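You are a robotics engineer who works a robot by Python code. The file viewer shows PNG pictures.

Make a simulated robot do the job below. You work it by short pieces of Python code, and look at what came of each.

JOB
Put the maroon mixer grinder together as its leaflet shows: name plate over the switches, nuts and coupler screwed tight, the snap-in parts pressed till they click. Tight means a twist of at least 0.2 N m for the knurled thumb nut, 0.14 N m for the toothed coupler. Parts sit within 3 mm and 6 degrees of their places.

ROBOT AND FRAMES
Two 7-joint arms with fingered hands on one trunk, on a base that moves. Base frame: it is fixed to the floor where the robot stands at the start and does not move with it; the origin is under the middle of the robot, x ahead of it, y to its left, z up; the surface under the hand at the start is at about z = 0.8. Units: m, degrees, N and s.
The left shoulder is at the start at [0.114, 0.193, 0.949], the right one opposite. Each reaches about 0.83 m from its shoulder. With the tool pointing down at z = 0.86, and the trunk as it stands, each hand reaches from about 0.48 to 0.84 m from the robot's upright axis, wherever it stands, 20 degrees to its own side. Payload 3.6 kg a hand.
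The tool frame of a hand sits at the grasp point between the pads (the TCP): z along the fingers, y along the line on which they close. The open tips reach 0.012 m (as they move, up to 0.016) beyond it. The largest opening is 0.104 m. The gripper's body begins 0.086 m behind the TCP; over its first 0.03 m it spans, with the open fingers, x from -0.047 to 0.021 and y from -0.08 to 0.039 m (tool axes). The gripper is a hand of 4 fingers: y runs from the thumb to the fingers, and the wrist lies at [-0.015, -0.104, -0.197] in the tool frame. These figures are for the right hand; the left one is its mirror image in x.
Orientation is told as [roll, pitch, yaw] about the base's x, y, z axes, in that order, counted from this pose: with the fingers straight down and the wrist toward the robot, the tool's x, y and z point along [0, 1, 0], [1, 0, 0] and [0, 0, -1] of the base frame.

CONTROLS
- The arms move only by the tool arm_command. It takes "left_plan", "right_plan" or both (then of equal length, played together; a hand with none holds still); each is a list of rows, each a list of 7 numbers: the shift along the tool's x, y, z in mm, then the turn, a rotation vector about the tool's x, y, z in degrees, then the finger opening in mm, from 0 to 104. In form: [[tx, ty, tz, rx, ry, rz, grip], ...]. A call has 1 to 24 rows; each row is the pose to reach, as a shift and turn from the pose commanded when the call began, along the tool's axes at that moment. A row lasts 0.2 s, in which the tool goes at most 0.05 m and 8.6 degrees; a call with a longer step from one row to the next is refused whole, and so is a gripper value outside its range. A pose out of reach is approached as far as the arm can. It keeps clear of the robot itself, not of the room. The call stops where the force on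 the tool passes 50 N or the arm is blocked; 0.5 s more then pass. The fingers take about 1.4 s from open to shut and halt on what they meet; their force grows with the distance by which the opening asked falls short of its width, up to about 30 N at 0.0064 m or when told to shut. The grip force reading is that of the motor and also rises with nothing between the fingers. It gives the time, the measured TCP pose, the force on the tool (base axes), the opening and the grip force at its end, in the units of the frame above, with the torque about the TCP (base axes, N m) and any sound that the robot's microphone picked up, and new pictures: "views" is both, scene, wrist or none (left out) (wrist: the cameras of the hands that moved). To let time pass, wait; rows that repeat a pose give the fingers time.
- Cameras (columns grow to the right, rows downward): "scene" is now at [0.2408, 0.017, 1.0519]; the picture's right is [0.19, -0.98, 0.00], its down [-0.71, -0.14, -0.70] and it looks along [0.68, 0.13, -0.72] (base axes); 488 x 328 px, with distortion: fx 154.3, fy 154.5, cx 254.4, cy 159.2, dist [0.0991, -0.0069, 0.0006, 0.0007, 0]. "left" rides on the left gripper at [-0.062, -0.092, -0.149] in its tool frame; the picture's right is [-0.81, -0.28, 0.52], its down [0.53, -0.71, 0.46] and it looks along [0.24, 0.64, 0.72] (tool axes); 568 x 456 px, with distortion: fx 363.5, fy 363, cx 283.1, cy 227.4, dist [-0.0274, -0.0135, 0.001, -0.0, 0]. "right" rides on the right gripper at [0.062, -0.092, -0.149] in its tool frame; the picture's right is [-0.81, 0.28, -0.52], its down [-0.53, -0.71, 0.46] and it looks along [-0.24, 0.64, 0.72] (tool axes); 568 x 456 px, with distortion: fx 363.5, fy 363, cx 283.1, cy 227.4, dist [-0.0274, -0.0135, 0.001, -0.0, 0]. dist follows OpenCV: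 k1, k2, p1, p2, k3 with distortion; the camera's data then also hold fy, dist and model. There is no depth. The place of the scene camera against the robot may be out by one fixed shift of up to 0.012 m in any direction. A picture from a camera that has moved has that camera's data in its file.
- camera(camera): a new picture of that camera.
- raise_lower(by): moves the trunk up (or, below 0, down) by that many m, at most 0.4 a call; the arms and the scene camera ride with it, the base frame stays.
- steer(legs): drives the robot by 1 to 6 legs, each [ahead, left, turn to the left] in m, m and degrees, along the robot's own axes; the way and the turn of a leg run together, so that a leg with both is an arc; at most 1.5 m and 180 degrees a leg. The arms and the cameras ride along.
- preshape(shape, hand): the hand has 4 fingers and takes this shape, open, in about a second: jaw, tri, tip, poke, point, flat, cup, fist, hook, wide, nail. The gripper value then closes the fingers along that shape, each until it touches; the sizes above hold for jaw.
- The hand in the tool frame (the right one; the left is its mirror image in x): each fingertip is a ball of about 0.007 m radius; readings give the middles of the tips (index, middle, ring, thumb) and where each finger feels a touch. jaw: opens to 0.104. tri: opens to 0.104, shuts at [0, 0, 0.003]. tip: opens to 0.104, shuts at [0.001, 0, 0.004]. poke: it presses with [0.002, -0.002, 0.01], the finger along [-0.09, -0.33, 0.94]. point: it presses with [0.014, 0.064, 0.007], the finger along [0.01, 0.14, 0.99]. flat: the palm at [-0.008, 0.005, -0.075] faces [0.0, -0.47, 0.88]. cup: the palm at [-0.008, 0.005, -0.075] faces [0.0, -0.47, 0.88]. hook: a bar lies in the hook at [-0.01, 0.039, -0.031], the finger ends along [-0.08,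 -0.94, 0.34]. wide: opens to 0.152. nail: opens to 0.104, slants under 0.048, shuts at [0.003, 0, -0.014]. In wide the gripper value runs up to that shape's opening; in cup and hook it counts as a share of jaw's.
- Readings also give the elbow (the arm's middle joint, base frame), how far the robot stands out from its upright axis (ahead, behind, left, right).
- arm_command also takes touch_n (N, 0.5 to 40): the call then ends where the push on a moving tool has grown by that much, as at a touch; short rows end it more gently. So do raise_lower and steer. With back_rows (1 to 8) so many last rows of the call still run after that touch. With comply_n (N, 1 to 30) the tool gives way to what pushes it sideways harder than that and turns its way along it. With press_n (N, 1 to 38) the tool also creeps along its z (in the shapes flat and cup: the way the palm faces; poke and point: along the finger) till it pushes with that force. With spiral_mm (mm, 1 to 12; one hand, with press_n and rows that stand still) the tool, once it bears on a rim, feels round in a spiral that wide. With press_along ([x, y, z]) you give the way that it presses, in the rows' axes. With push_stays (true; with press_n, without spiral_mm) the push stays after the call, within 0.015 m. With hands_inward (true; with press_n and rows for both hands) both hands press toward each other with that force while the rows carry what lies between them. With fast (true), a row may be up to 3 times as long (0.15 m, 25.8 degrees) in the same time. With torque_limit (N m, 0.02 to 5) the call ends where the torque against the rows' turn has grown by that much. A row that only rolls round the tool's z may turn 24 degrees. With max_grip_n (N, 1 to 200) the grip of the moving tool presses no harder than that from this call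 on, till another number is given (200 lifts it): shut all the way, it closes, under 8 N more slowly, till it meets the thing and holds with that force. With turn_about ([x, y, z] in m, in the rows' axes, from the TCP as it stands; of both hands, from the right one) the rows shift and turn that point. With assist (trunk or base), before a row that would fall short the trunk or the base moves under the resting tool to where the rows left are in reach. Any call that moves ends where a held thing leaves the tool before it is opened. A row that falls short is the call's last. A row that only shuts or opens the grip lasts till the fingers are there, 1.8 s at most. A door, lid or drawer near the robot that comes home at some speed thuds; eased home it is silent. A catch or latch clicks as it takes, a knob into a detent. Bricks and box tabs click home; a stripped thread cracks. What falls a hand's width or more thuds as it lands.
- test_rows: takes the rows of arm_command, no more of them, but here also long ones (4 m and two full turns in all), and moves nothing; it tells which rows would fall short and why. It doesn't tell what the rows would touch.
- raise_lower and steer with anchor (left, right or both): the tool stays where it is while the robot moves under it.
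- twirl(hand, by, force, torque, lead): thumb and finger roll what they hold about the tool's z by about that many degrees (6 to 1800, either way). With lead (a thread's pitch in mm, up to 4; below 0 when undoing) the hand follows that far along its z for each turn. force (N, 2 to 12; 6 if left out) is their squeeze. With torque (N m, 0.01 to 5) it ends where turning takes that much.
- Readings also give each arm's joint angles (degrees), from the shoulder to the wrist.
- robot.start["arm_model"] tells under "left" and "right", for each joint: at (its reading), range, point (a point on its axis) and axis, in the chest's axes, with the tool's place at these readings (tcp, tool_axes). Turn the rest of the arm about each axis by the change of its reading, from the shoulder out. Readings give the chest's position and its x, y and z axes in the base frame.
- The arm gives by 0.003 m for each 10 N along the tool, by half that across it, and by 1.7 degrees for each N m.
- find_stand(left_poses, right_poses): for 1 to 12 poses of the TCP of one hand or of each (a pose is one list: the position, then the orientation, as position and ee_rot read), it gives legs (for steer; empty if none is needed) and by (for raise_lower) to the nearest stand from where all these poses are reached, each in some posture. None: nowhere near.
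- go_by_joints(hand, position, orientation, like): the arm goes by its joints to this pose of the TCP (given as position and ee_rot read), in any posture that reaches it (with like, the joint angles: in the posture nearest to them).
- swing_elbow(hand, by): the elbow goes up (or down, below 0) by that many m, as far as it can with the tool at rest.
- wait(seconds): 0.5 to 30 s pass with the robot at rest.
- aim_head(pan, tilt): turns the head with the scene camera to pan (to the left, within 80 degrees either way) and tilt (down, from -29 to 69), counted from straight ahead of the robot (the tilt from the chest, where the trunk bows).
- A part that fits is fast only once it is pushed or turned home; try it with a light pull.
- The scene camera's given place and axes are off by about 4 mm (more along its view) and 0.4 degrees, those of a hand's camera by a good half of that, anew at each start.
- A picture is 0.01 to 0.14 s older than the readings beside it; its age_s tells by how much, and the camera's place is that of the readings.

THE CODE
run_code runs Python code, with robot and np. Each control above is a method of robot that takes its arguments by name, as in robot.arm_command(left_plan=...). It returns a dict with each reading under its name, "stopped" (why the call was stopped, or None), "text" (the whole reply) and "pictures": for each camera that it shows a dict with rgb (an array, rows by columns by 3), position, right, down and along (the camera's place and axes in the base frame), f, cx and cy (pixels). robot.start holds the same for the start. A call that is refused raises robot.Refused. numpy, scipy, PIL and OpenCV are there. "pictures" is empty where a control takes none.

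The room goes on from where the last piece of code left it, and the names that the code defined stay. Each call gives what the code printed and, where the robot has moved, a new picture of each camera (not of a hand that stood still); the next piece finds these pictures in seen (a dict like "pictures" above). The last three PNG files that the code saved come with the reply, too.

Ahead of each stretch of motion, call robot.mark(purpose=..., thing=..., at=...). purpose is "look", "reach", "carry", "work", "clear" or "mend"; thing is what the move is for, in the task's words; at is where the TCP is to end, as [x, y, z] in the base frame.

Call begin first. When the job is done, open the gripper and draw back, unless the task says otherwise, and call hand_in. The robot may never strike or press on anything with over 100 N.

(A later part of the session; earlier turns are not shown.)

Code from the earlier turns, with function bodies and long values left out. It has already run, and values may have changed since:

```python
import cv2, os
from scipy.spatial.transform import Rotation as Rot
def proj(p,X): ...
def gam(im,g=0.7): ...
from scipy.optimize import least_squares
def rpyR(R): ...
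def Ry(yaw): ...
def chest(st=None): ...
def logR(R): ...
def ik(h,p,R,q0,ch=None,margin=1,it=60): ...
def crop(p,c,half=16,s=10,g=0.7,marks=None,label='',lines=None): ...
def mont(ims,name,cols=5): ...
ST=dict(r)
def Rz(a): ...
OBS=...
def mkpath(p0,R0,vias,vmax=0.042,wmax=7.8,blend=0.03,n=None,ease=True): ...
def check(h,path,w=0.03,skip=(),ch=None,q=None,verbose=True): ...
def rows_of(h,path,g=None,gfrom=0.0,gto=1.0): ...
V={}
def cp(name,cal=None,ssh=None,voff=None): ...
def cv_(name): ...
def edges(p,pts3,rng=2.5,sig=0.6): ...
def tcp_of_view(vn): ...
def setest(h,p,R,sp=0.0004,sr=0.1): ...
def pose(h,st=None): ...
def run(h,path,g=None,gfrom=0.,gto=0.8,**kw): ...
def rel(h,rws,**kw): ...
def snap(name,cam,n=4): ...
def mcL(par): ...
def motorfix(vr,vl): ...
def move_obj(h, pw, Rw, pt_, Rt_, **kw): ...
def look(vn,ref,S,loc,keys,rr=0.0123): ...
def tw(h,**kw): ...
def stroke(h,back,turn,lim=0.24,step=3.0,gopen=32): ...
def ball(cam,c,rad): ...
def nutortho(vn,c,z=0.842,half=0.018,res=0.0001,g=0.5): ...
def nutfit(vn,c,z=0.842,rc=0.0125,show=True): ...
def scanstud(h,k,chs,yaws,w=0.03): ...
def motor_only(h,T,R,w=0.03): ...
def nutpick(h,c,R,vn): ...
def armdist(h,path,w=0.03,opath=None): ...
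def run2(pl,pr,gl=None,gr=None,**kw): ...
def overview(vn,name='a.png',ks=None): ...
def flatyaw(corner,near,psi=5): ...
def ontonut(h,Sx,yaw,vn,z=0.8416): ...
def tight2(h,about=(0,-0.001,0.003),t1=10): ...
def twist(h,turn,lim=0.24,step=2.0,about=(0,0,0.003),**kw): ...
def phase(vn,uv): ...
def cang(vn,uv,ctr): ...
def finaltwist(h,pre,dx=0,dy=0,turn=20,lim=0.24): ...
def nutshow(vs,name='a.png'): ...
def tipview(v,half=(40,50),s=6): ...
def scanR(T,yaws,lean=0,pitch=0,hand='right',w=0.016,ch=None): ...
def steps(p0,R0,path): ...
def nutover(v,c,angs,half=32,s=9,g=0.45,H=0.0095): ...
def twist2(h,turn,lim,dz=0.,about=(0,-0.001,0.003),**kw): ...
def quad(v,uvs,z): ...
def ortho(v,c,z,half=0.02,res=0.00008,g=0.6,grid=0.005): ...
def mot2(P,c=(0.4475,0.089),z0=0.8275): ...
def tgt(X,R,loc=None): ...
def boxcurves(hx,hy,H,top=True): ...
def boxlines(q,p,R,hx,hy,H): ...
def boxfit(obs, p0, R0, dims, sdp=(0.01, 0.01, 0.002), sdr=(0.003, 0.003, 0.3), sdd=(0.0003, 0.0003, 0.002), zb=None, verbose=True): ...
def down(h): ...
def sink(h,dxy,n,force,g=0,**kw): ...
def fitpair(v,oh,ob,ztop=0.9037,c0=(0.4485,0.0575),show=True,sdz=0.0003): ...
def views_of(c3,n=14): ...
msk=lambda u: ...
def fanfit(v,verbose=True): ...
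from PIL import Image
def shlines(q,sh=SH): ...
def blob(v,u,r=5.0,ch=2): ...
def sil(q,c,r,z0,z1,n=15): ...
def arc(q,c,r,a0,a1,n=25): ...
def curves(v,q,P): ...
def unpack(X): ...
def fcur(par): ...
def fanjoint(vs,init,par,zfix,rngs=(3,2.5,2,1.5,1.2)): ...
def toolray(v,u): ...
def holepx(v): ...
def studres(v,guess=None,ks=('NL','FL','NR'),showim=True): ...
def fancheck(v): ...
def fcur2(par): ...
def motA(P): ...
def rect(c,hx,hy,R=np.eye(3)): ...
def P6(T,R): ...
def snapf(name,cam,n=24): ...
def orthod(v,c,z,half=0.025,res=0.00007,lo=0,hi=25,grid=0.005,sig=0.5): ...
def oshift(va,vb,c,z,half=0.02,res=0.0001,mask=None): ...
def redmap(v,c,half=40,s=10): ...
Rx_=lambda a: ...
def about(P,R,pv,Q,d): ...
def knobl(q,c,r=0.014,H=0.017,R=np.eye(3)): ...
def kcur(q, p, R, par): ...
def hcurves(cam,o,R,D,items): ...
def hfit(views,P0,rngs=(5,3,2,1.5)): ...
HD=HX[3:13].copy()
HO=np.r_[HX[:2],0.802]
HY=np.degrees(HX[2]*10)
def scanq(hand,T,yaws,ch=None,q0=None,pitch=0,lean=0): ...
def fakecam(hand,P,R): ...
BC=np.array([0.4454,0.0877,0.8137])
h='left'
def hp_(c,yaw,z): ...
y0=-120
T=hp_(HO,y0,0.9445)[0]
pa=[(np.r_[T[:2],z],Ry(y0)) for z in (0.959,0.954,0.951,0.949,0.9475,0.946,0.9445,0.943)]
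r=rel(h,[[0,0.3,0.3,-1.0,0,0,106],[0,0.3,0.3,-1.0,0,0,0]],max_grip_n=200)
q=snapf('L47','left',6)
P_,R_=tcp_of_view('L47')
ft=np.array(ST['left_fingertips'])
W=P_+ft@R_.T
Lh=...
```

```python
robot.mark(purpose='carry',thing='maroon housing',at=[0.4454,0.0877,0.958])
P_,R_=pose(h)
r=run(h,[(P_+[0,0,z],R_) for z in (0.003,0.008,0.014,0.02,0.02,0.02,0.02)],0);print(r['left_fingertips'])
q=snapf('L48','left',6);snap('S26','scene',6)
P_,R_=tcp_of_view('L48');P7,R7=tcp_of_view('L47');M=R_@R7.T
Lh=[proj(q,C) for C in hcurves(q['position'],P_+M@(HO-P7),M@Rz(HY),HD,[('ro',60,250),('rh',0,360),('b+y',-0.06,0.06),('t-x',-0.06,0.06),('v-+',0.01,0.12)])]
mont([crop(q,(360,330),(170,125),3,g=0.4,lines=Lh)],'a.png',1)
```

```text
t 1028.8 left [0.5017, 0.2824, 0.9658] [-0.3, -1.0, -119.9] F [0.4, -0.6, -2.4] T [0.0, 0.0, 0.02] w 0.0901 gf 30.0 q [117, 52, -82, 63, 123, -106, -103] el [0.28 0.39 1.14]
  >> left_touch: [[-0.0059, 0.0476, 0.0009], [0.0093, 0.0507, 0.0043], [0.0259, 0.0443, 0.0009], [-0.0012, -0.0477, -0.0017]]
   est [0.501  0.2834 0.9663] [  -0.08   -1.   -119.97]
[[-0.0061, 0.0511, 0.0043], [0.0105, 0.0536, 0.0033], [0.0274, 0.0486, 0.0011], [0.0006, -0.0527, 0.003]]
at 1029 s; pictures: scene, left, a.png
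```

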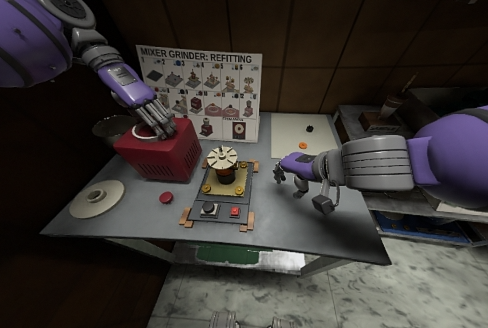

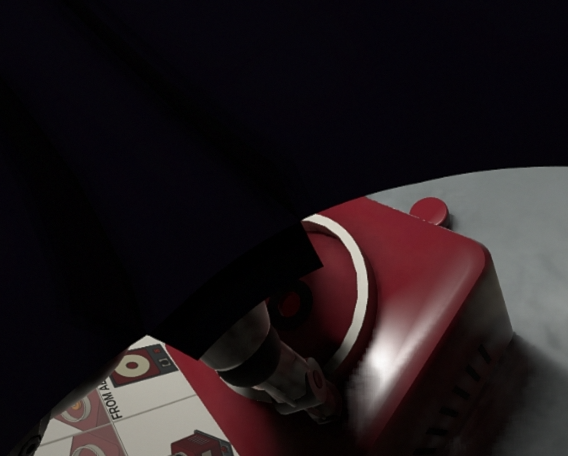

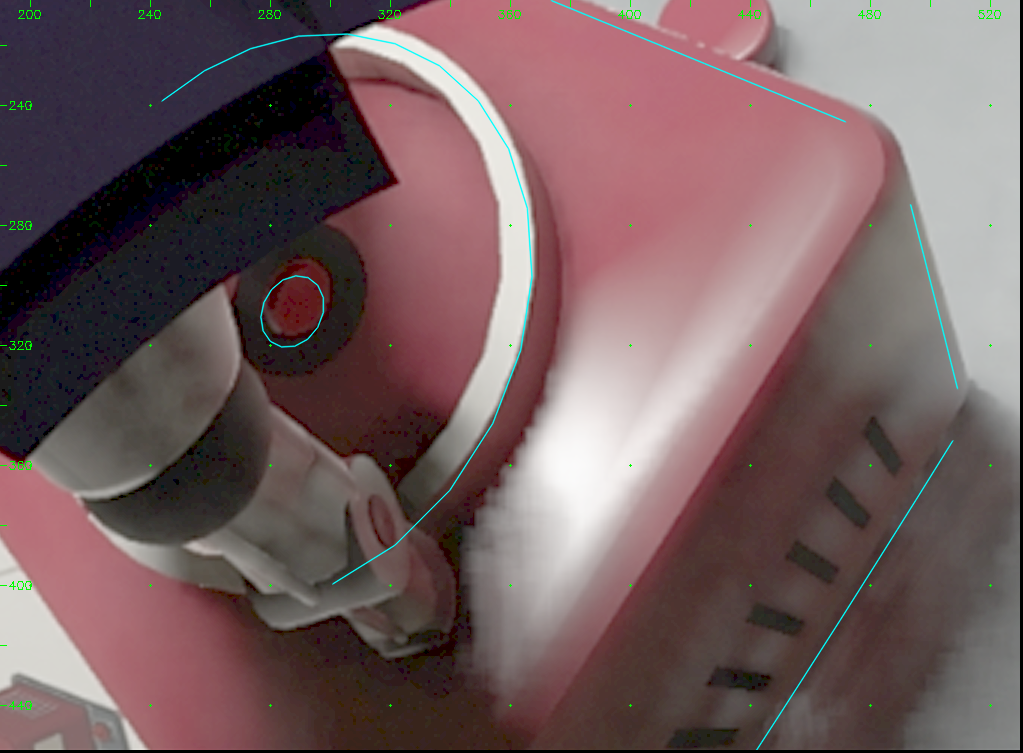

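```python
OBS.pop('housing',None)
P_,R_=pose(h);Rend=Rz(181.5)@R_;LH2=R_.T@(np.r_[HO[:2],P_[2]]-P_);print(LH2)
def hpose(c,turn,z): R=Rz(turn)@R_;return (np.r_[c[:2],z]-R@LH2,R)
vias=[hpose(HO,0,1.085),hpose(HO,15,1.13),hpose((0.49,0.23),65,1.137),hpose((0.465,0.14),135,1.137),hpose(BC,181.5,1.137)]
full=mkpath(P_,R_,vias,vmax=0.032,wmax=7.0,blend=0.02);print(len(full),steps(P_,R_,full))
check(h,full,0.098);print(min(armdist(h,full,0.098)))
for i,(p,R) in enumerate(full[:9]): print(i,p.round(3),rpyR(R).round(1))
sub=full[1::2]+[full[-1],hpose(BC,181.5,1.05),hpose(BC,181.5,0.957)]
print(robot.test_rows(left_plan=rows_of(h,sub,0))['text'].split('\n')[0])
```

```text
[ 0.0047 -0.0006 -0.    ]
32 (np.float64(0.031), np.float64(6.8))
check left 32 rows; unreach [] clear [(0.039, 'lwall', 'row14', 's15'), (0.054, 'jar', 'row0', 's4'), (0.105, 'motor', 'row0', 's13')] q [ 160.   26. -102.  108.  100. -114.  133.]
(np.float64(0.171), 5, 24)
0 [0.501 0.283 0.982] [  -0.1   -1.  -120. ]
1 [0.501 0.283 1.013] [  -0.1   -1.  -120. ]
2 [0.501 0.283 1.044] [  -0.1   -1.  -120. ]
3 [0.501 0.283 1.075] [  -0.1   -1.  -119.8]
4 [0.501 0.283 1.099] [  -0.1   -1.  -115.4]
5 [0.501 0.283 1.119] [  -0.1   -1.  -108.6]
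6 [0.5   0.279 1.13 ] [  -0.1   -1.  -101.8]
7 [0.498 0.271 1.131] [ -0.1  -1.  -95.1]
8 [0.496 0.264 1.132] [ -0.1  -1.  -88.3]
left hand would fall short: row 16, 17, 18, 19 (row 16: joint 1, 6, 7 at its end (1 is at the shoulder); short by 0.002 m and 92.0 degrees; another posture of the arm reaches the last pose; with assist the robot looks for a place from which the rows are in reach)
at 1029 s; pictures: scene
```

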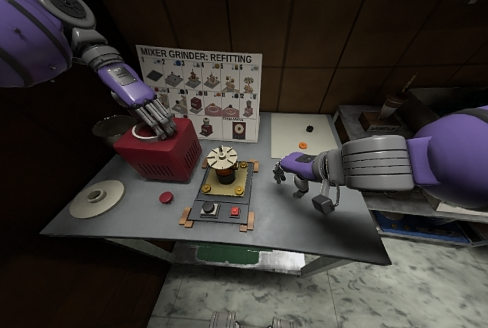

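```python
def trypath(vias,vm=0.032):
    full=mkpath(P_,R_,vias,vmax=vm,wmax=7.0,blend=0.02);_,qq=check(h,full,0.098,verbose=False)
    q=np.array(ST['left_joint angles'],float);Q=[]
    for p,R in full: q,_,_=ik(h,p,R,q,chest(),margin=0);Q.append(q)
    Q=np.array(Q);print(len(full),'max q1',Q[:,0].max().round(),'min q6',Q[:,5].min().round(),'max q4',Q[:,3].max().round(),'end',qq.round())
    sub=full[1::2]+[full[-1],hpose(BC,181.5,1.03),hpose(BC,181.5,0.957)]
    print('  ',robot.test_rows(left_plan=rows_of(h,sub,0))['text'].split('\n')[0][:200])
    return full
fA=trypath([hpose(HO,0,1.085),hpose(HO,15,1.125),hpose((0.485,0.22),70,1.132),hpose((0.455,0.125),135,1.128),hpose(BC,160,1.10),hpose(BC,181.5,1.097)])
fB=trypath([hpose(HO,0,1.085),hpose(HO,15,1.115),hpose((0.50,0.265),100,1.125),hpose((0.485,0.22),160,1.13),hpose((0.455,0.125),181.5,1.128),hpose(BC,181.5,1.097)])
fC=trypath([hpose(HO,0,1.085),hpose(HO,10,1.125),hpose((0.48,0.20),45,1.132),hpose((0.45,0.11),90,1.128),hpose(BC,115,1.10),hpose(BC,181.5,1.097)])
```

```text
32 max q1 158.0 min q6 -115.0 max q4 124.0 end [ 156.   26. -104.  112.   97. -111.  138.]
   left hand would fall short: row 16, 17, 18, 19 (row 16: joint 6, 7 at its end (1 is at the shoulder); short by 0.001 m and 76.0 degrees; another posture of the arm reaches the last pose; with assist t
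33 max q1 156.0 min q6 -115.0 max q4 116.0 end [ 154.   27. -101.  112.   96. -114.  138.]
   left hand would fall short: row 16, 17, 18, 19 (row 16: joint 6, 7 at its end (1 is at the shoulder); short by 0.011 m and 82.0 degrees; another posture of the arm reaches the last pose; with assist t
32 max q1 161.0 min q6 -115.0 max q4 128.0 end [ 161.   25. -109.  112.   99. -107.  137.]
   left hand would fall short: row 16, 17, 18, 19 (row 16: joint 6, 7 at its end (1 is at the shoulder); short by 0.003 m and 75.0 degrees; another posture of the arm reaches the last pose; with assist t
at 1029 s; pictures: scene
```

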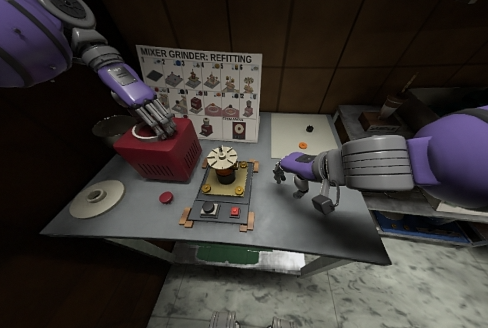

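```python
def unwrap_rows(rws):
    out=[];prev=np.zeros(3)
    for x in rws:
        x=np.array(x,float);v=x[3:6];a=np.linalg.norm(v)
        if a>1e-6:
            alt=v*(a-360)/a
            if np.linalg.norm(alt-prev)<np.linalg.norm(v-prev): x[3:6]=alt
        prev=x[3:6].copy();out.append(x.tolist())
    return out
for f_ in (full,fA,fB,fC):
    sub=f_[1::2]+[f_[-1],hpose(BC,181.5,1.03),hpose(BC,181.5,0.957)]
    print('  ',robot.test_rows(left_plan=unwrap_rows(rows_of(h,sub,0)))['text'].split('\n')[0][:200])
for i,(p,R) in enumerate(fA): print(i,(p+R@LH2).round(3),rpyR(R)[2].round(0),end=' | ')
```

```text
every row is in reach
   every row is in reach
   every row is in reach
   every row is in reach
0 [0.506 0.282 0.982] -120.0 | 1 [0.506 0.282 1.013] -120.0 | 2 [0.506 0.282 1.044] -120.0 | 3 [0.506 0.282 1.074] -120.0 | 4 [0.506 0.282 1.097] -115.0 | 5 [0.506 0.282 1.115] -109.0 | 6 [0.505 0.278 1.125] -102.0 | 7 [0.502 0.271 1.126] -95.0 | 8 [0.5   0.263 1.127] -88.0 | 9 [0.497 0.256 1.128] -82.0 | 10 [0.495 0.248 1.129] -75.0 | 11 [0.492 0.24  1.13 ] -68.0 | 12 [0.49  0.233 1.131] -61.0 | 13 [0.487 0.225 1.131] -54.0 | 14 [0.484 0.217 1.132] -48.0 | 15 [0.481 0.207 1.131] -41.0 | 16 [0.478 0.197 1.131] -34.0 | 17 [0.475 0.188 1.131] -27.0 | 18 [0.472 0.178 1.13 ] -20.0 | 19 [0.468 0.168 1.13 ] -14.0 | 20 [0.465 0.158 1.129] -7.0 | 21 [0.462 0.148 1.129] -0.0 | 22 [0.459 0.138 1.129] 7.0 | 23 [0.456 0.127 1.128] 13.0 | 24 [0.453 0.117 1.122] 20.0 | 25 [0.45  0.107 1.115] 27.0 | 26 [0.448 0.097 1.107] 34.0 | 27 [0.446 0.089 1.101] 41.0 | 28 [0.445 0.088 1.099] 47.0 | 29 [0.445 0.088 1.098] 54.0 | 30 [0.445 0.088 1.097] 59.0 | 31 [0.445 0.088 1.097] 62.0 |
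at 1029 s; pictures: scene
```

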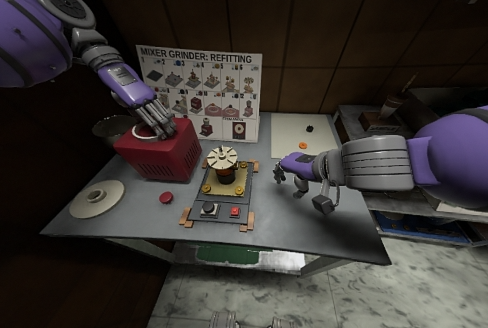

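```python
r=run(h,fA[:15],0)
assert not r['stopped'] and r['left_wrist_force'][2]<-1.2 and r['left_width']>0.085
r=run(h,fA[15:],0);print(r['left_fingertips'])
q=snapf('L49','left',6);snap('S27','scene',6);snap('R204','right',6)
Image.fromarray(gam(q['rgb'],0.5)).resize((1136,912),Image.LANCZOS).save('a.png')
```

```text
t 1032.2 left [0.4806, 0.2115, 1.1311] [-0.2, -1.3, -47.4] F [0.2, 0.0, -2.3] T [-0.01, -0.03, 0.0] w 0.09 gf 30.1 q [142, 69, -85, 104, 111, -76, -9] el [0.2  0.44 1.2 ]
  >> left_touch: [[-0.006, 0.0477, 0.0008], [0.0097, 0.0489, 0.0037], [0.0263, 0.0437, 0.0009], [-0.0012, -0.0485, -0.0014]]
   est [0.4807 0.2122 1.1315] [ -0.17  -1.22 -47.46]
t 1036.1 left [0.4503, 0.0866, 1.0962] [0.1, -1.1, 61.2] F [0.5, 1.0, -3.5] T [0.03, -0.02, -0.01] w 0.0898 gf 29.9 q [155, 27, -102, 112, 96, -112, 137] el [0.31 0.28 1.31]
  >> left_touch: [[-0.0053, 0.0483, 0.0014], [0.0112, 0.0491, 0.0033], [0.026, 0.0437, -0.0002], [-0.0007, -0.0477, -0.0011]]
   est [0.4501 0.0864 1.0965] [ 0.07 -1.09 61.25]
[[-0.0049, 0.051, 0.004], [0.0106, 0.0525, 0.0038], [0.0273, 0.0477, -0.0008], [0.0006, -0.0527, 0.003]]
at 1036 s; pictures: scene, left, a.png
```

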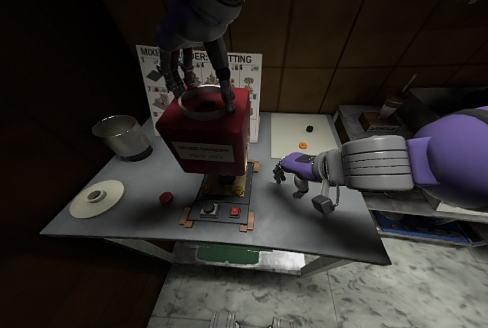

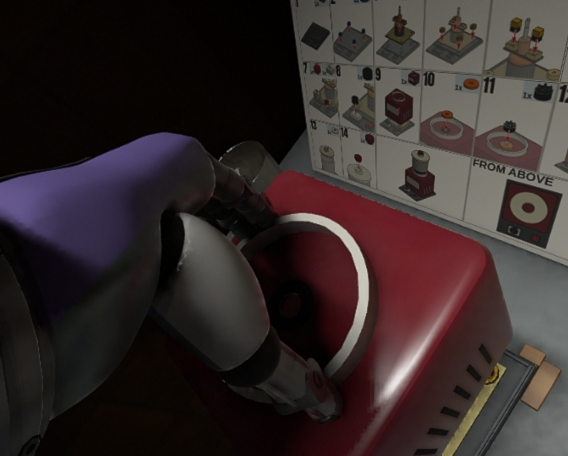

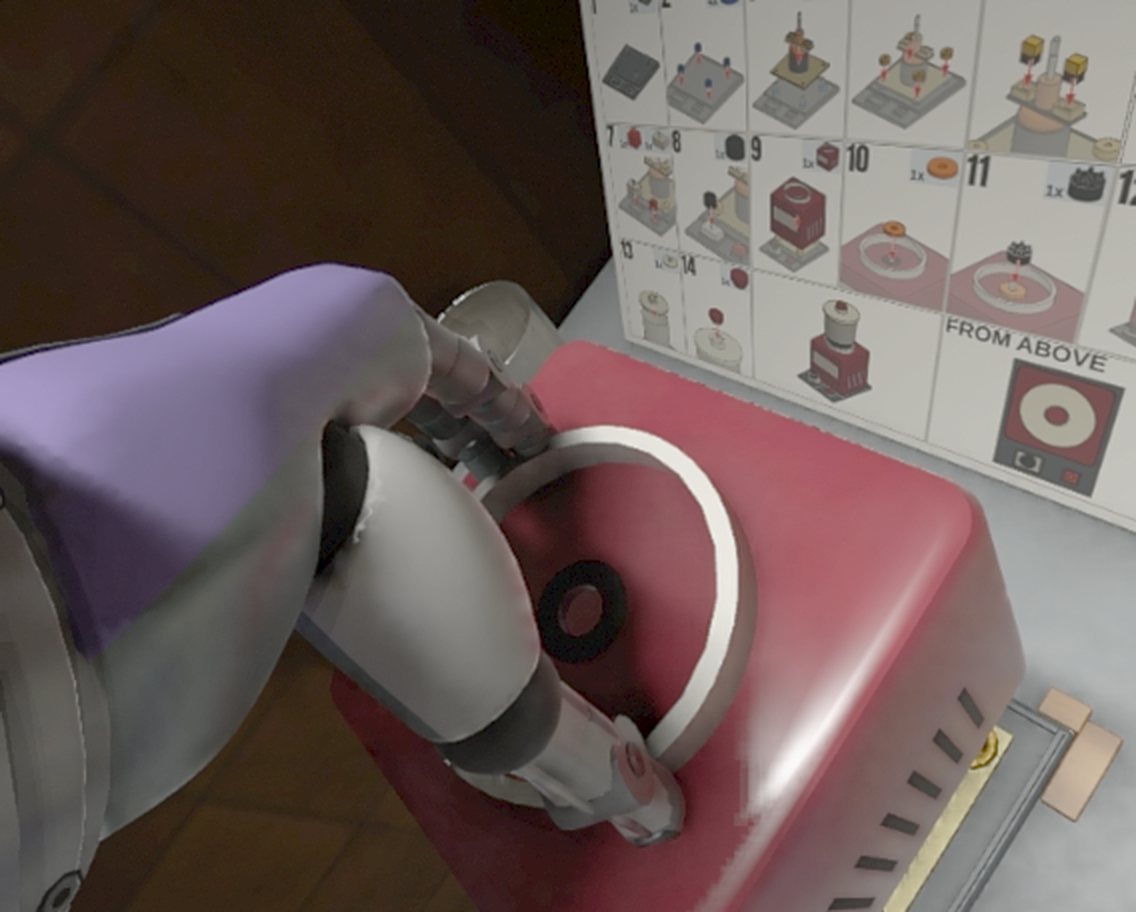

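```python
def hpfit(views,o0,R0,rngs=(6,4,2.5,1.5),sd=(.004,.004,.002,.03,.03,.05),wt=None,name=None):
    o=np.array(o0,float);R=R0.copy();Q={v:cv_(v) for v in views}
    for rng in rngs:
        Ed={}
        for v,items in views.items():
            q=Q[v];Ed[v]=[];H_,W_=q['rgb'].shape[:2]
            for C in hcurves(q['position'],o,R,HD,items):
                u,n,d,g=edges(q,C,rng if V[v]['cam']!='scene' else min(rng,2.5));ok=(u[:,0]>3)&(u[:,0]<W_-3)&(u[:,1]>3)&(u[:,1]<H_-3);Ed[v].append((u+n*d[:,None],n,np.clip(g/0.3,0,1)*ok*(wt or {}).get(v,1)))
        def f(x,det=False):
            R2=cv2.Rodrigues(x[3:].copy())[0]@R;r=[]
            for v,items in views.items():
                for C,(u,n,w) in zip(hcurves(Q[v]['position'],o+x[:3],R2,HD,items),Ed[v]): r.append(((proj(Q[v],C)-u)*n).sum(1)*w/0.6)
            if det: return r
            r.append(np.r_[o+x[:3]-o0,logR(R2@R0.T)]/np.array(sd));return np.concatenate(r)
        s=least_squares(f,np.zeros(6),x_scale=[1e-3]*3+[1e-2]*3,loss='soft_l1',max_nfev=10);e=f(s.x,True);o=o+s.x[:3];R=cv2.Rodrigues(s.x[3:].copy())[0]@R
    print('housing bottom',o.round(4),'top',(o+R[:,2]*HD[1]).round(4),'rpy',Rot.from_matrix(R).as_euler('xyz',degrees=True).round(2),'res',[round(float(np.median(x))*0.6,1) for x in e])
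    return o,R
P_,R_=tcp_of_view('L49');o0=np.r_[BC[:2],P_[2]-0.1443]
IL=[('ro',-20,50),('ri',-100,70),('rb',-100,-40),('rg',0,340),('t+x',-0.055,0.055),('b-y',-0.04,0.06),('v+-',0.01,0.12),('t-x',-0.02,0.05)]
o,Rh=hpfit({'L49':IL},o0,np.eye(3))
IS=[('v-+',0.01,0.12),('b-x',-0.06,0.06),('t+y',-0.06,0.0),('t-y',-0.05,0.05),('v--',0.01,0.1)]
o2,Rh2=hpfit({'L49':IL,'S27':IS},o,Rh,wt={'S27':0.7})
q=cp('L49');qs=cp('S27');qr=cp('R204')
def rimlines(q): return [proj(q,np.array([a+(b-a)*t for t in np.linspace(0,1,12)])) for a,b in zip(rect(np.r_[BC[:2],0.821],0.075,0.075)[:-1],rect(np.r_[BC[:2],0.821],0.075,0.075)[1:])]
mont([crop(q,(380,315),(180,140),3,g=0.45,lines=[proj(q,C) for C in hcurves(q['position'],o,Rh,HD,IL)]+rimlines(q)),crop(qs,(205,145),(60,70),6,g=0.5,lines=[proj(qs,C) for C in hcurves(qs['position'],o,Rh,HD,IS)])],'a.png',2)
mont([crop(qr,(170,100),(170,100),4,g=0.45,lines=rimlines(qr))],'b.png',1)
```

```text
housing bottom [0.4511 0.0894 0.9509] top [0.4476 0.0888 1.0858] rpy [ 0.23 -1.51  0.34] res [0.0, 0.3, -0.2, 0.9, -0.9, -0.1, 0.3, 0.0]
housing bottom [0.4511 0.0893 0.9509] top [0.4476 0.0888 1.0857] rpy [ 0.22 -1.51  0.35] res [0.1, 0.3, -0.2, 0.9, -0.9, -0.2, 0.4, -0.1, 0.1, -0.1, 0.2, 0.0, -0.1]
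at 1036 s; pictures: b.png
```

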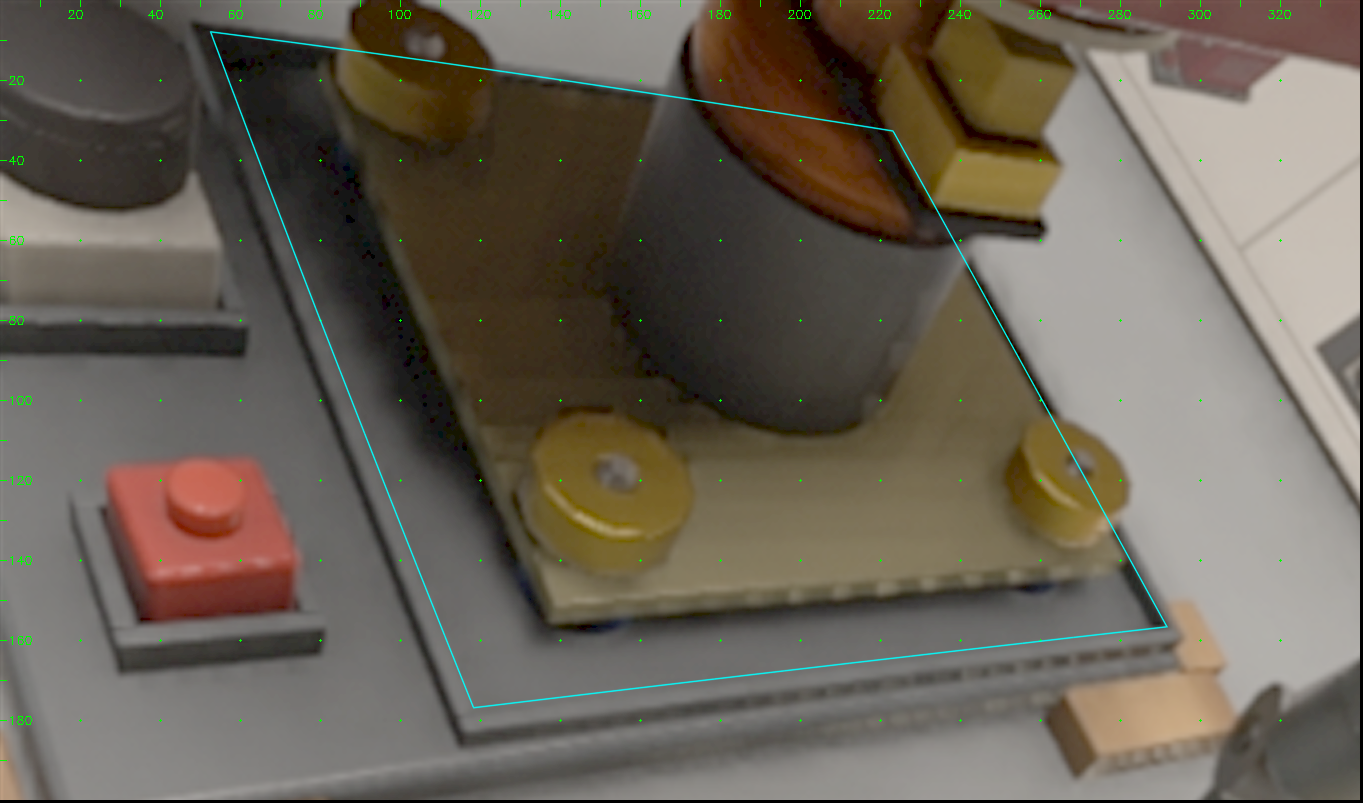

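```python
NI=[0]
def out(ims,cols=2):
    NI[0]+=1;mont(ims,'v%d.png'%NI[0],cols)
def carry_to(o,Rh,ot,Rt=np.eye(3)):
    P_,R_=pose(h);M=Rt@Rh.T;return (np.array(ot)+M@(P_-o),M@R_)
ob=o-np.array([0.001,0.0015,0]);setest(h,*tcp_of_view('L49'),0.0005,0.1)
g1=carry_to(ob,Rh,np.r_[BC[:2],0.925]);g2=carry_to(ob,Rh,np.r_[BC[:2],0.849])
pa=mkpath(*pose(h),[g1,g2],vmax=0.022,blend=0.01)
print(robot.test_rows(left_plan=rows_of(h,pa,0))['text'].split('\n')[0],len(pa))
r=run(h,pa,0)
q=snapf('L50','left',6);qr=snapf('R205','right',6)
o,Rh=hpfit({'L50':IL},np.r_[BC[:2]+[0.001,0.0015],0.849],np.eye(3))
IR=[('b-y',-0.06,0.06),('b-x',-0.06,0.03),('v+-',0.005,0.09)]
o_r,Rh_r=hpfit({'R205':IR},np.r_[BC[:2],o[2]],Rh,sd=(.004,.004,.0005,.003,.003,.03))
out([crop(q,(380,315),(180,140),3,g=0.45,lines=[proj(q,C) for C in hcurves(q['position'],o,Rh,HD,IL)]+rimlines(q))],1)
out([crop(qr,(190,100),(190,100),4,g=0.45,lines=rimlines(qr)+[proj(qr,C) for C in hcurves(qr['position'],o_r,Rh_r,HD,IR)])],1)
```

```text
every row is in reach 7
t 1037.9 left [0.4488, 0.0858, 0.9954] [1.1, -0.4, 61.1] F [-0.5, 0.1, -2.0] T [0.0, 0.0, 0.03] w 0.0898 gf 30.1 q [148, 25, -112, 117, 90, -102, 146] el [0.33 0.27 1.28]
  >> left_touch: [[-0.0049, 0.0475, 0.0018], [0.0102, 0.0488, 0.0043], [0.0263, 0.0427, -0.0001], [-0.001, -0.0501, -0.0012]]
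   est [0.4491 0.0863 0.9948] [ 1.25 -0.21 60.94]
housing bottom [0.446  0.0891 0.8486] top [0.446  0.089  0.9834] rpy [0.05 0.01 0.2 ] res [0.1, 0.3, -0.2, 0.7, -0.7, -0.0, 0.6, 0.0]
housing bottom [0.4447 0.0875 0.8482] top [0.4446 0.0873 0.9831] rpy [ 0.09 -0.06  0.57] res [0.1, 0.1, 0.0]
at 1038 s; pictures: scene, left, v1.png, v2.png
```

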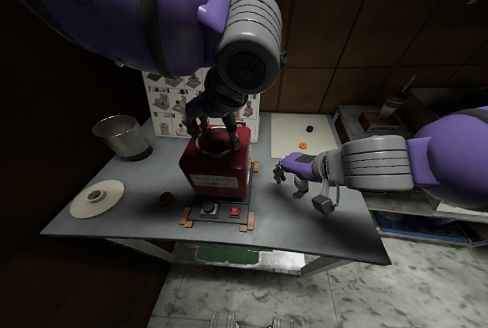

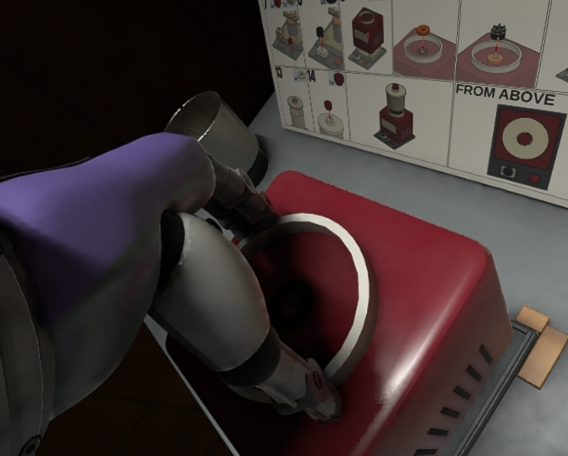

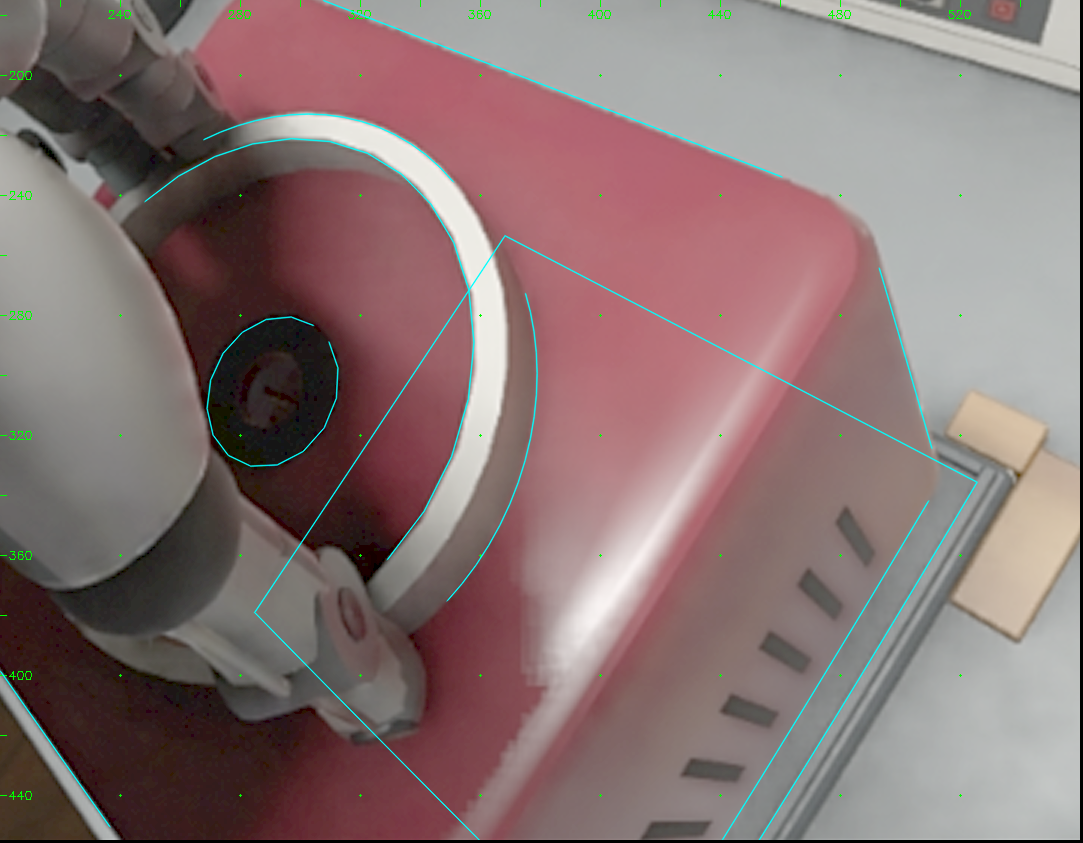

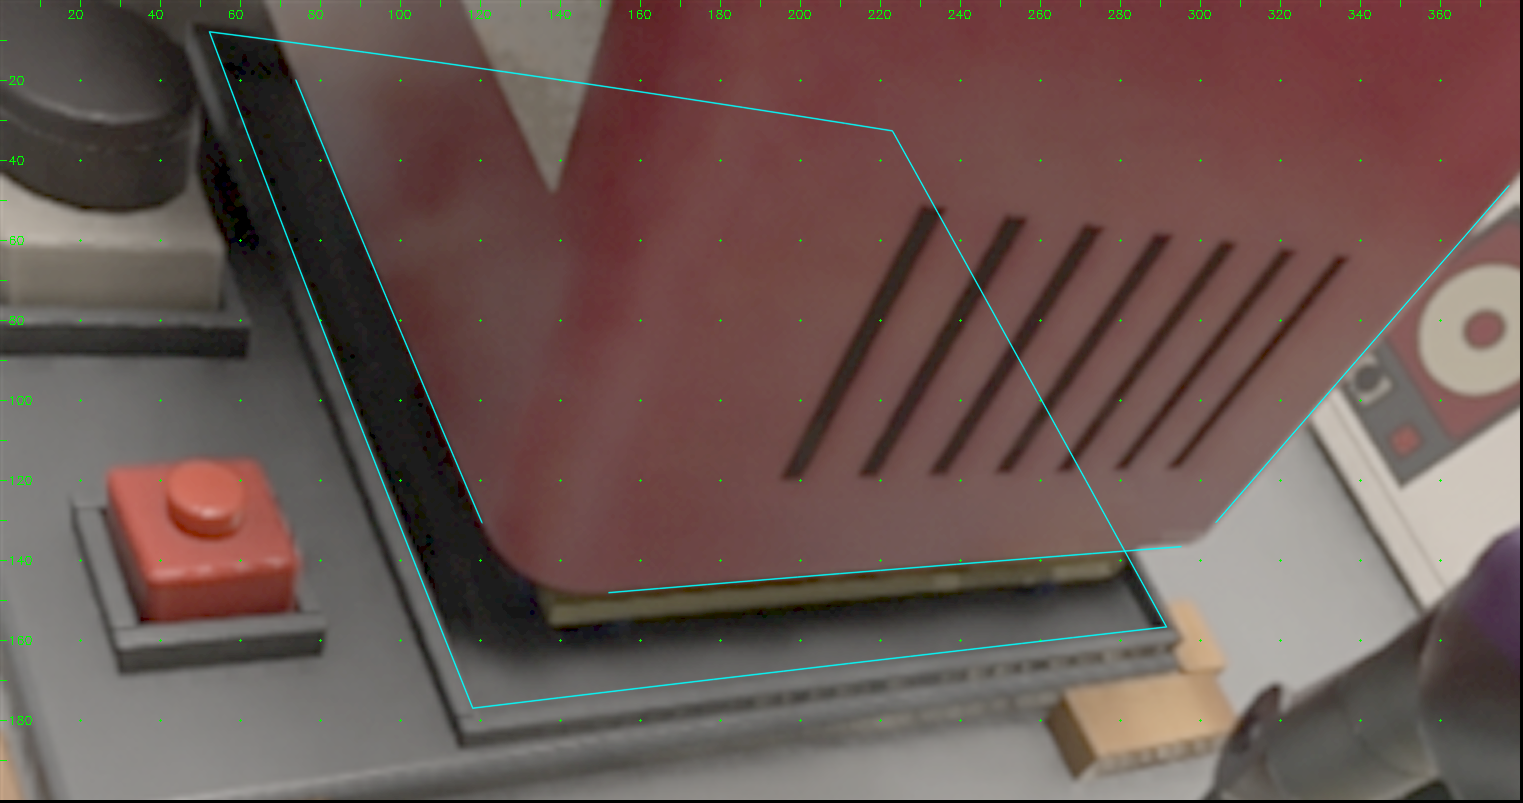

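```python
out([ortho(v,BC[:2]+d,0.821,half=0.012,res=0.00006,g=0.45,grid=0.002) for v,d in (('R204',(-0.075,0.075)),('R204',(-0.075,0.0)),('R204',(-0.075,-0.075)),('R204',(0,-0.075)),('R204',(0.075,-0.075)),('L50',(0.075,-0.075)),('L50',(0.03,-0.075)),('L50',(-0.03,-0.075)))],4)
print(tcp_of_view('R204')[0],tcp_of_view('R205')[0],oshift('R204','R205',(0.3425,0.041),0.8315,0.008))
```

```text
[ 0.4029 -0.099   0.8751] [ 0.403  -0.099   0.8752] (array([ 0.2, -0.2]), 0.933)
at 1038 s; pictures: v3.png
```

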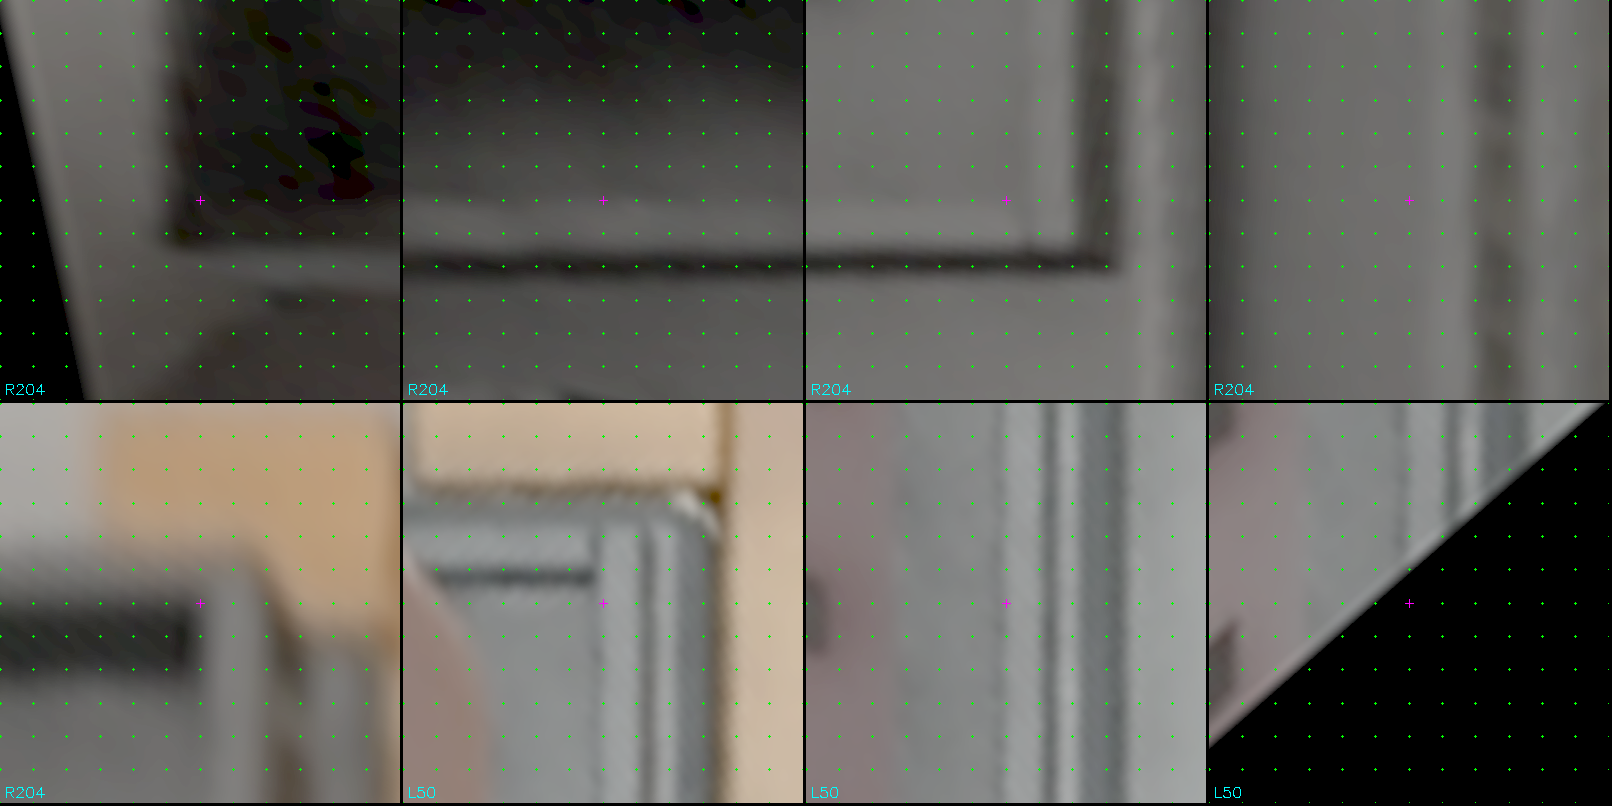

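```python
setest(h,*tcp_of_view('L50'),0.0005,0.1)
P_,R_=pose(h);cb=np.r_[BC[:2],0.8484]
g=lambda dz:about(P_,R_,cb,Rz(-0.3),np.array([0.0010,-0.0007,-dz]))
r=run(h,[g(z) for z in (0.003,0.007,0.011,0.015,0.019,0.022,0.0245)],0,touch_n=3)
q=snapf('L51','left',6);qr=snapf('R206','right',6)
P_,R_=tcp_of_view('L51');zb=o[2]+P_[2]-tcp_of_view('L50')[0][2]
o,Rh=hpfit({'L51':IL},np.r_[0.447,0.0884,zb],np.eye(3))
o_r,Rh_r=hpfit({'R206':IR},np.r_[BC[:2],o[2]-0.0003],Rh,sd=(.004,.004,.0005,.003,.003,.03))
out([ortho(v,BC[:2]+d,0.821,half=0.014,res=0.00007,g=0.45,grid=0.002) for v,d in (('R206',(-0.075,0.05)),('R206',(-0.075,0.0)),('R206',(-0.07,-0.07)),('R206',(0,-0.075)),('R206',(0.07,-0.07)),('L51',(0.07,-0.07)),('L51',(0.03,-0.075)),('L51',(-0.02,-0.075)))]+[crop(q,(290,303),28,7,g=0.35)],3)
```

```text
t 1039.8 left [0.451, 0.0867, 0.9695] [1.2, -0.3, 60.6] F [0.4, -0.5, -2.8] T [-0.01, -0.01, 0.02] w 0.0907 gf 30.2 q [145, 24, -114, 118, 86, -101, 147] el [0.34 0.27 1.27]
  >> left_touch: [[-0.0067, 0.047, 0.0008], [0.0092, 0.0487, 0.0049], [0.0252, 0.0432, 0.0003], [0.0006, -0.0491, -0.001]]
   est [0.4499 0.0856 0.9701] [ 1.23 -0.25 60.67]
housing bottom [0.4472 0.0855 0.8235] top [0.4473 0.0884 0.9583] rpy [-1.24  0.04 -0.85] res [0.3, 0.2, -0.2, 0.0, -0.3, 0.0, 0.0, 0.2]
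housing bottom [0.4451 0.0858 0.8226] top [0.4455 0.0887 0.9575] rpy [-1.26  0.13 -1.83] res [0.0, 0.0, -0.0]
at 1040 s; pictures: scene, left, v4.png
```

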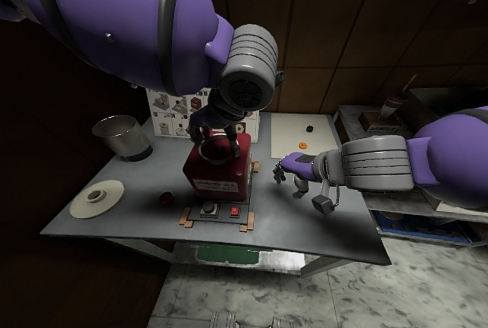

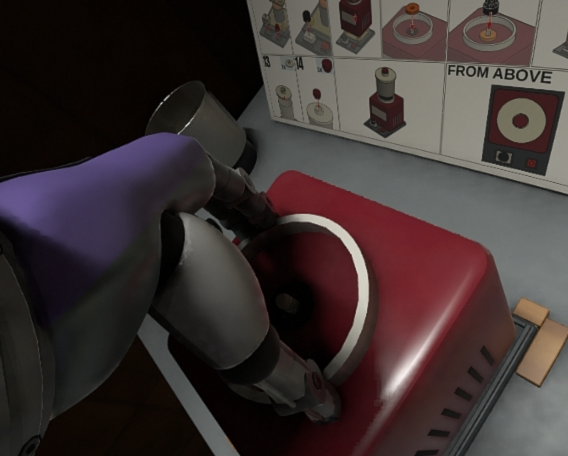

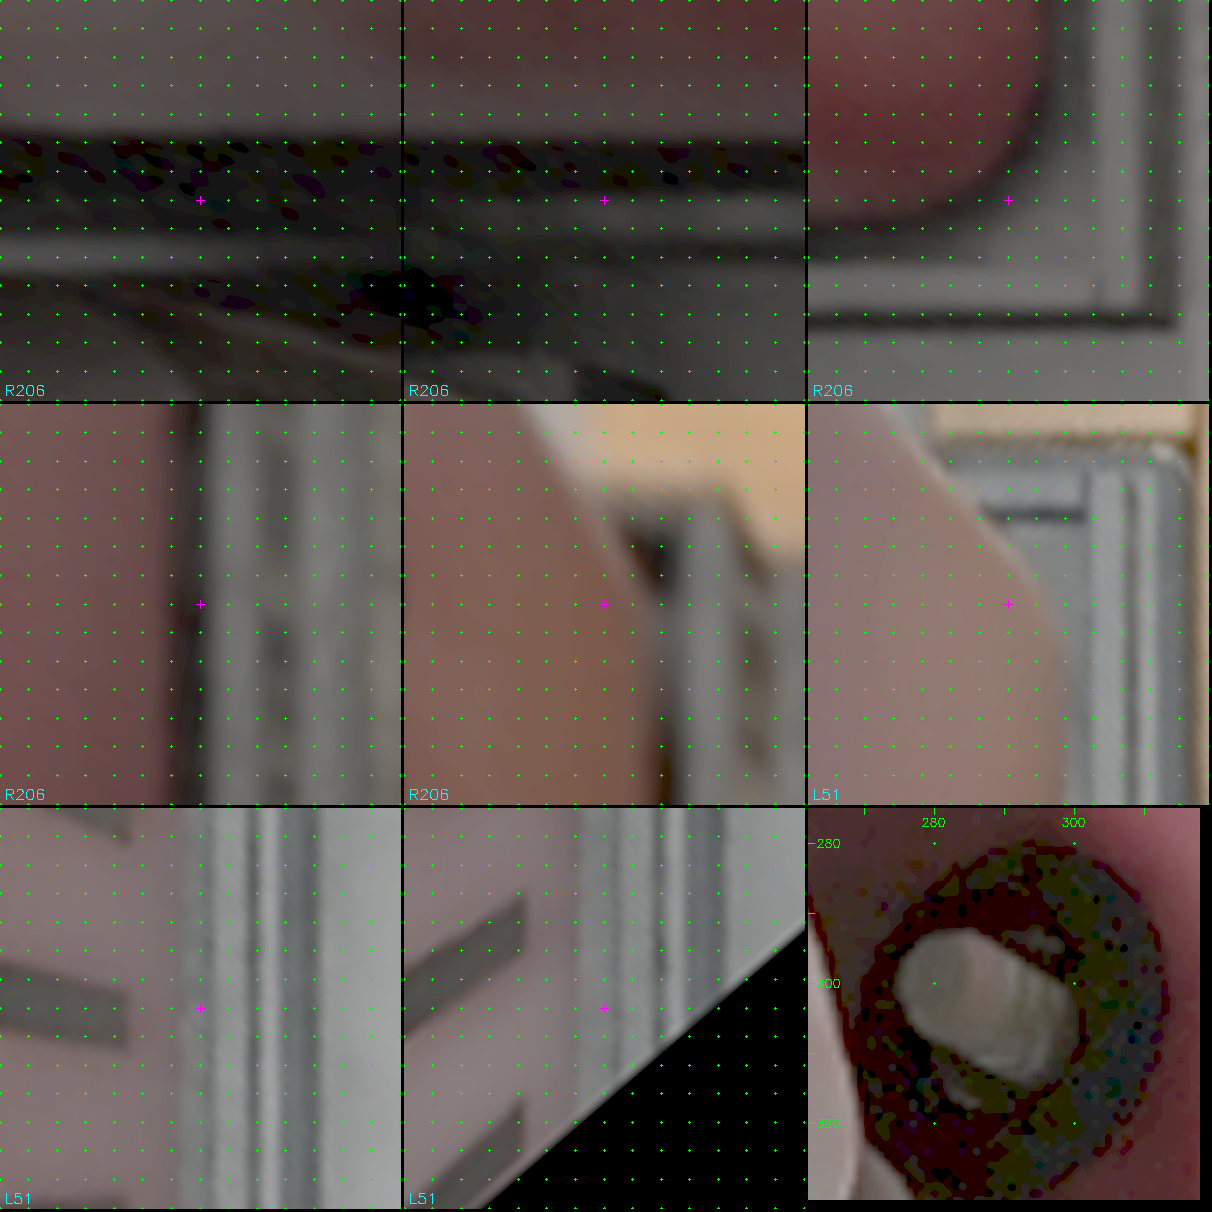

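```python
P_,R_=pose(h);cb=np.r_[0.447,0.0884,0.824]
g1=about(P_,R_,cb,Rz(0.75),np.array([-0.0014,-0.0009,0]))
r=run(h,[g1,g1],0)
q=snapf('L52','left',6);qr=snapf('R207','right',8)
def gapview(vr,vl): out([ortho(v,BC[:2]+d,0.821,half=0.014,res=0.00007,g=0.4,grid=0.002) for v,d in ((vr,(-0.075,0.05)),(vr,(-0.075,0.0)),(vr,(-0.07,-0.07)),(vr,(0,-0.075)),(vr,(0.07,-0.07)),(vl,(0.07,-0.07)),(vl,(0.03,-0.075)),(vl,(-0.02,-0.075)))]+[crop(cp(vl),(290,303),28,7,g=0.35)],3)
gapview('R207','L52')
```

```text
t 1040.4 left [0.449, 0.0857, 0.9697] [1.2, -0.2, 61.6] F [1.0, -0.4, -2.8] T [0.01, 0.02, 0.0] w 0.0905 gf 30.0 q [145, 24, -114, 118, 87, -101, 148] el [0.34 0.27 1.26]
  >> left_touch: [[-0.0064, 0.0473, 0.0009], [0.0084, 0.0489, 0.005], [0.0258, 0.0423, 0.0018], [-0.0014, -0.0489, 0.0003]]
   est [0.4487 0.085  0.97  ] [ 1.24 -0.27 61.46]
at 1040 s; pictures: scene, v5.png
```

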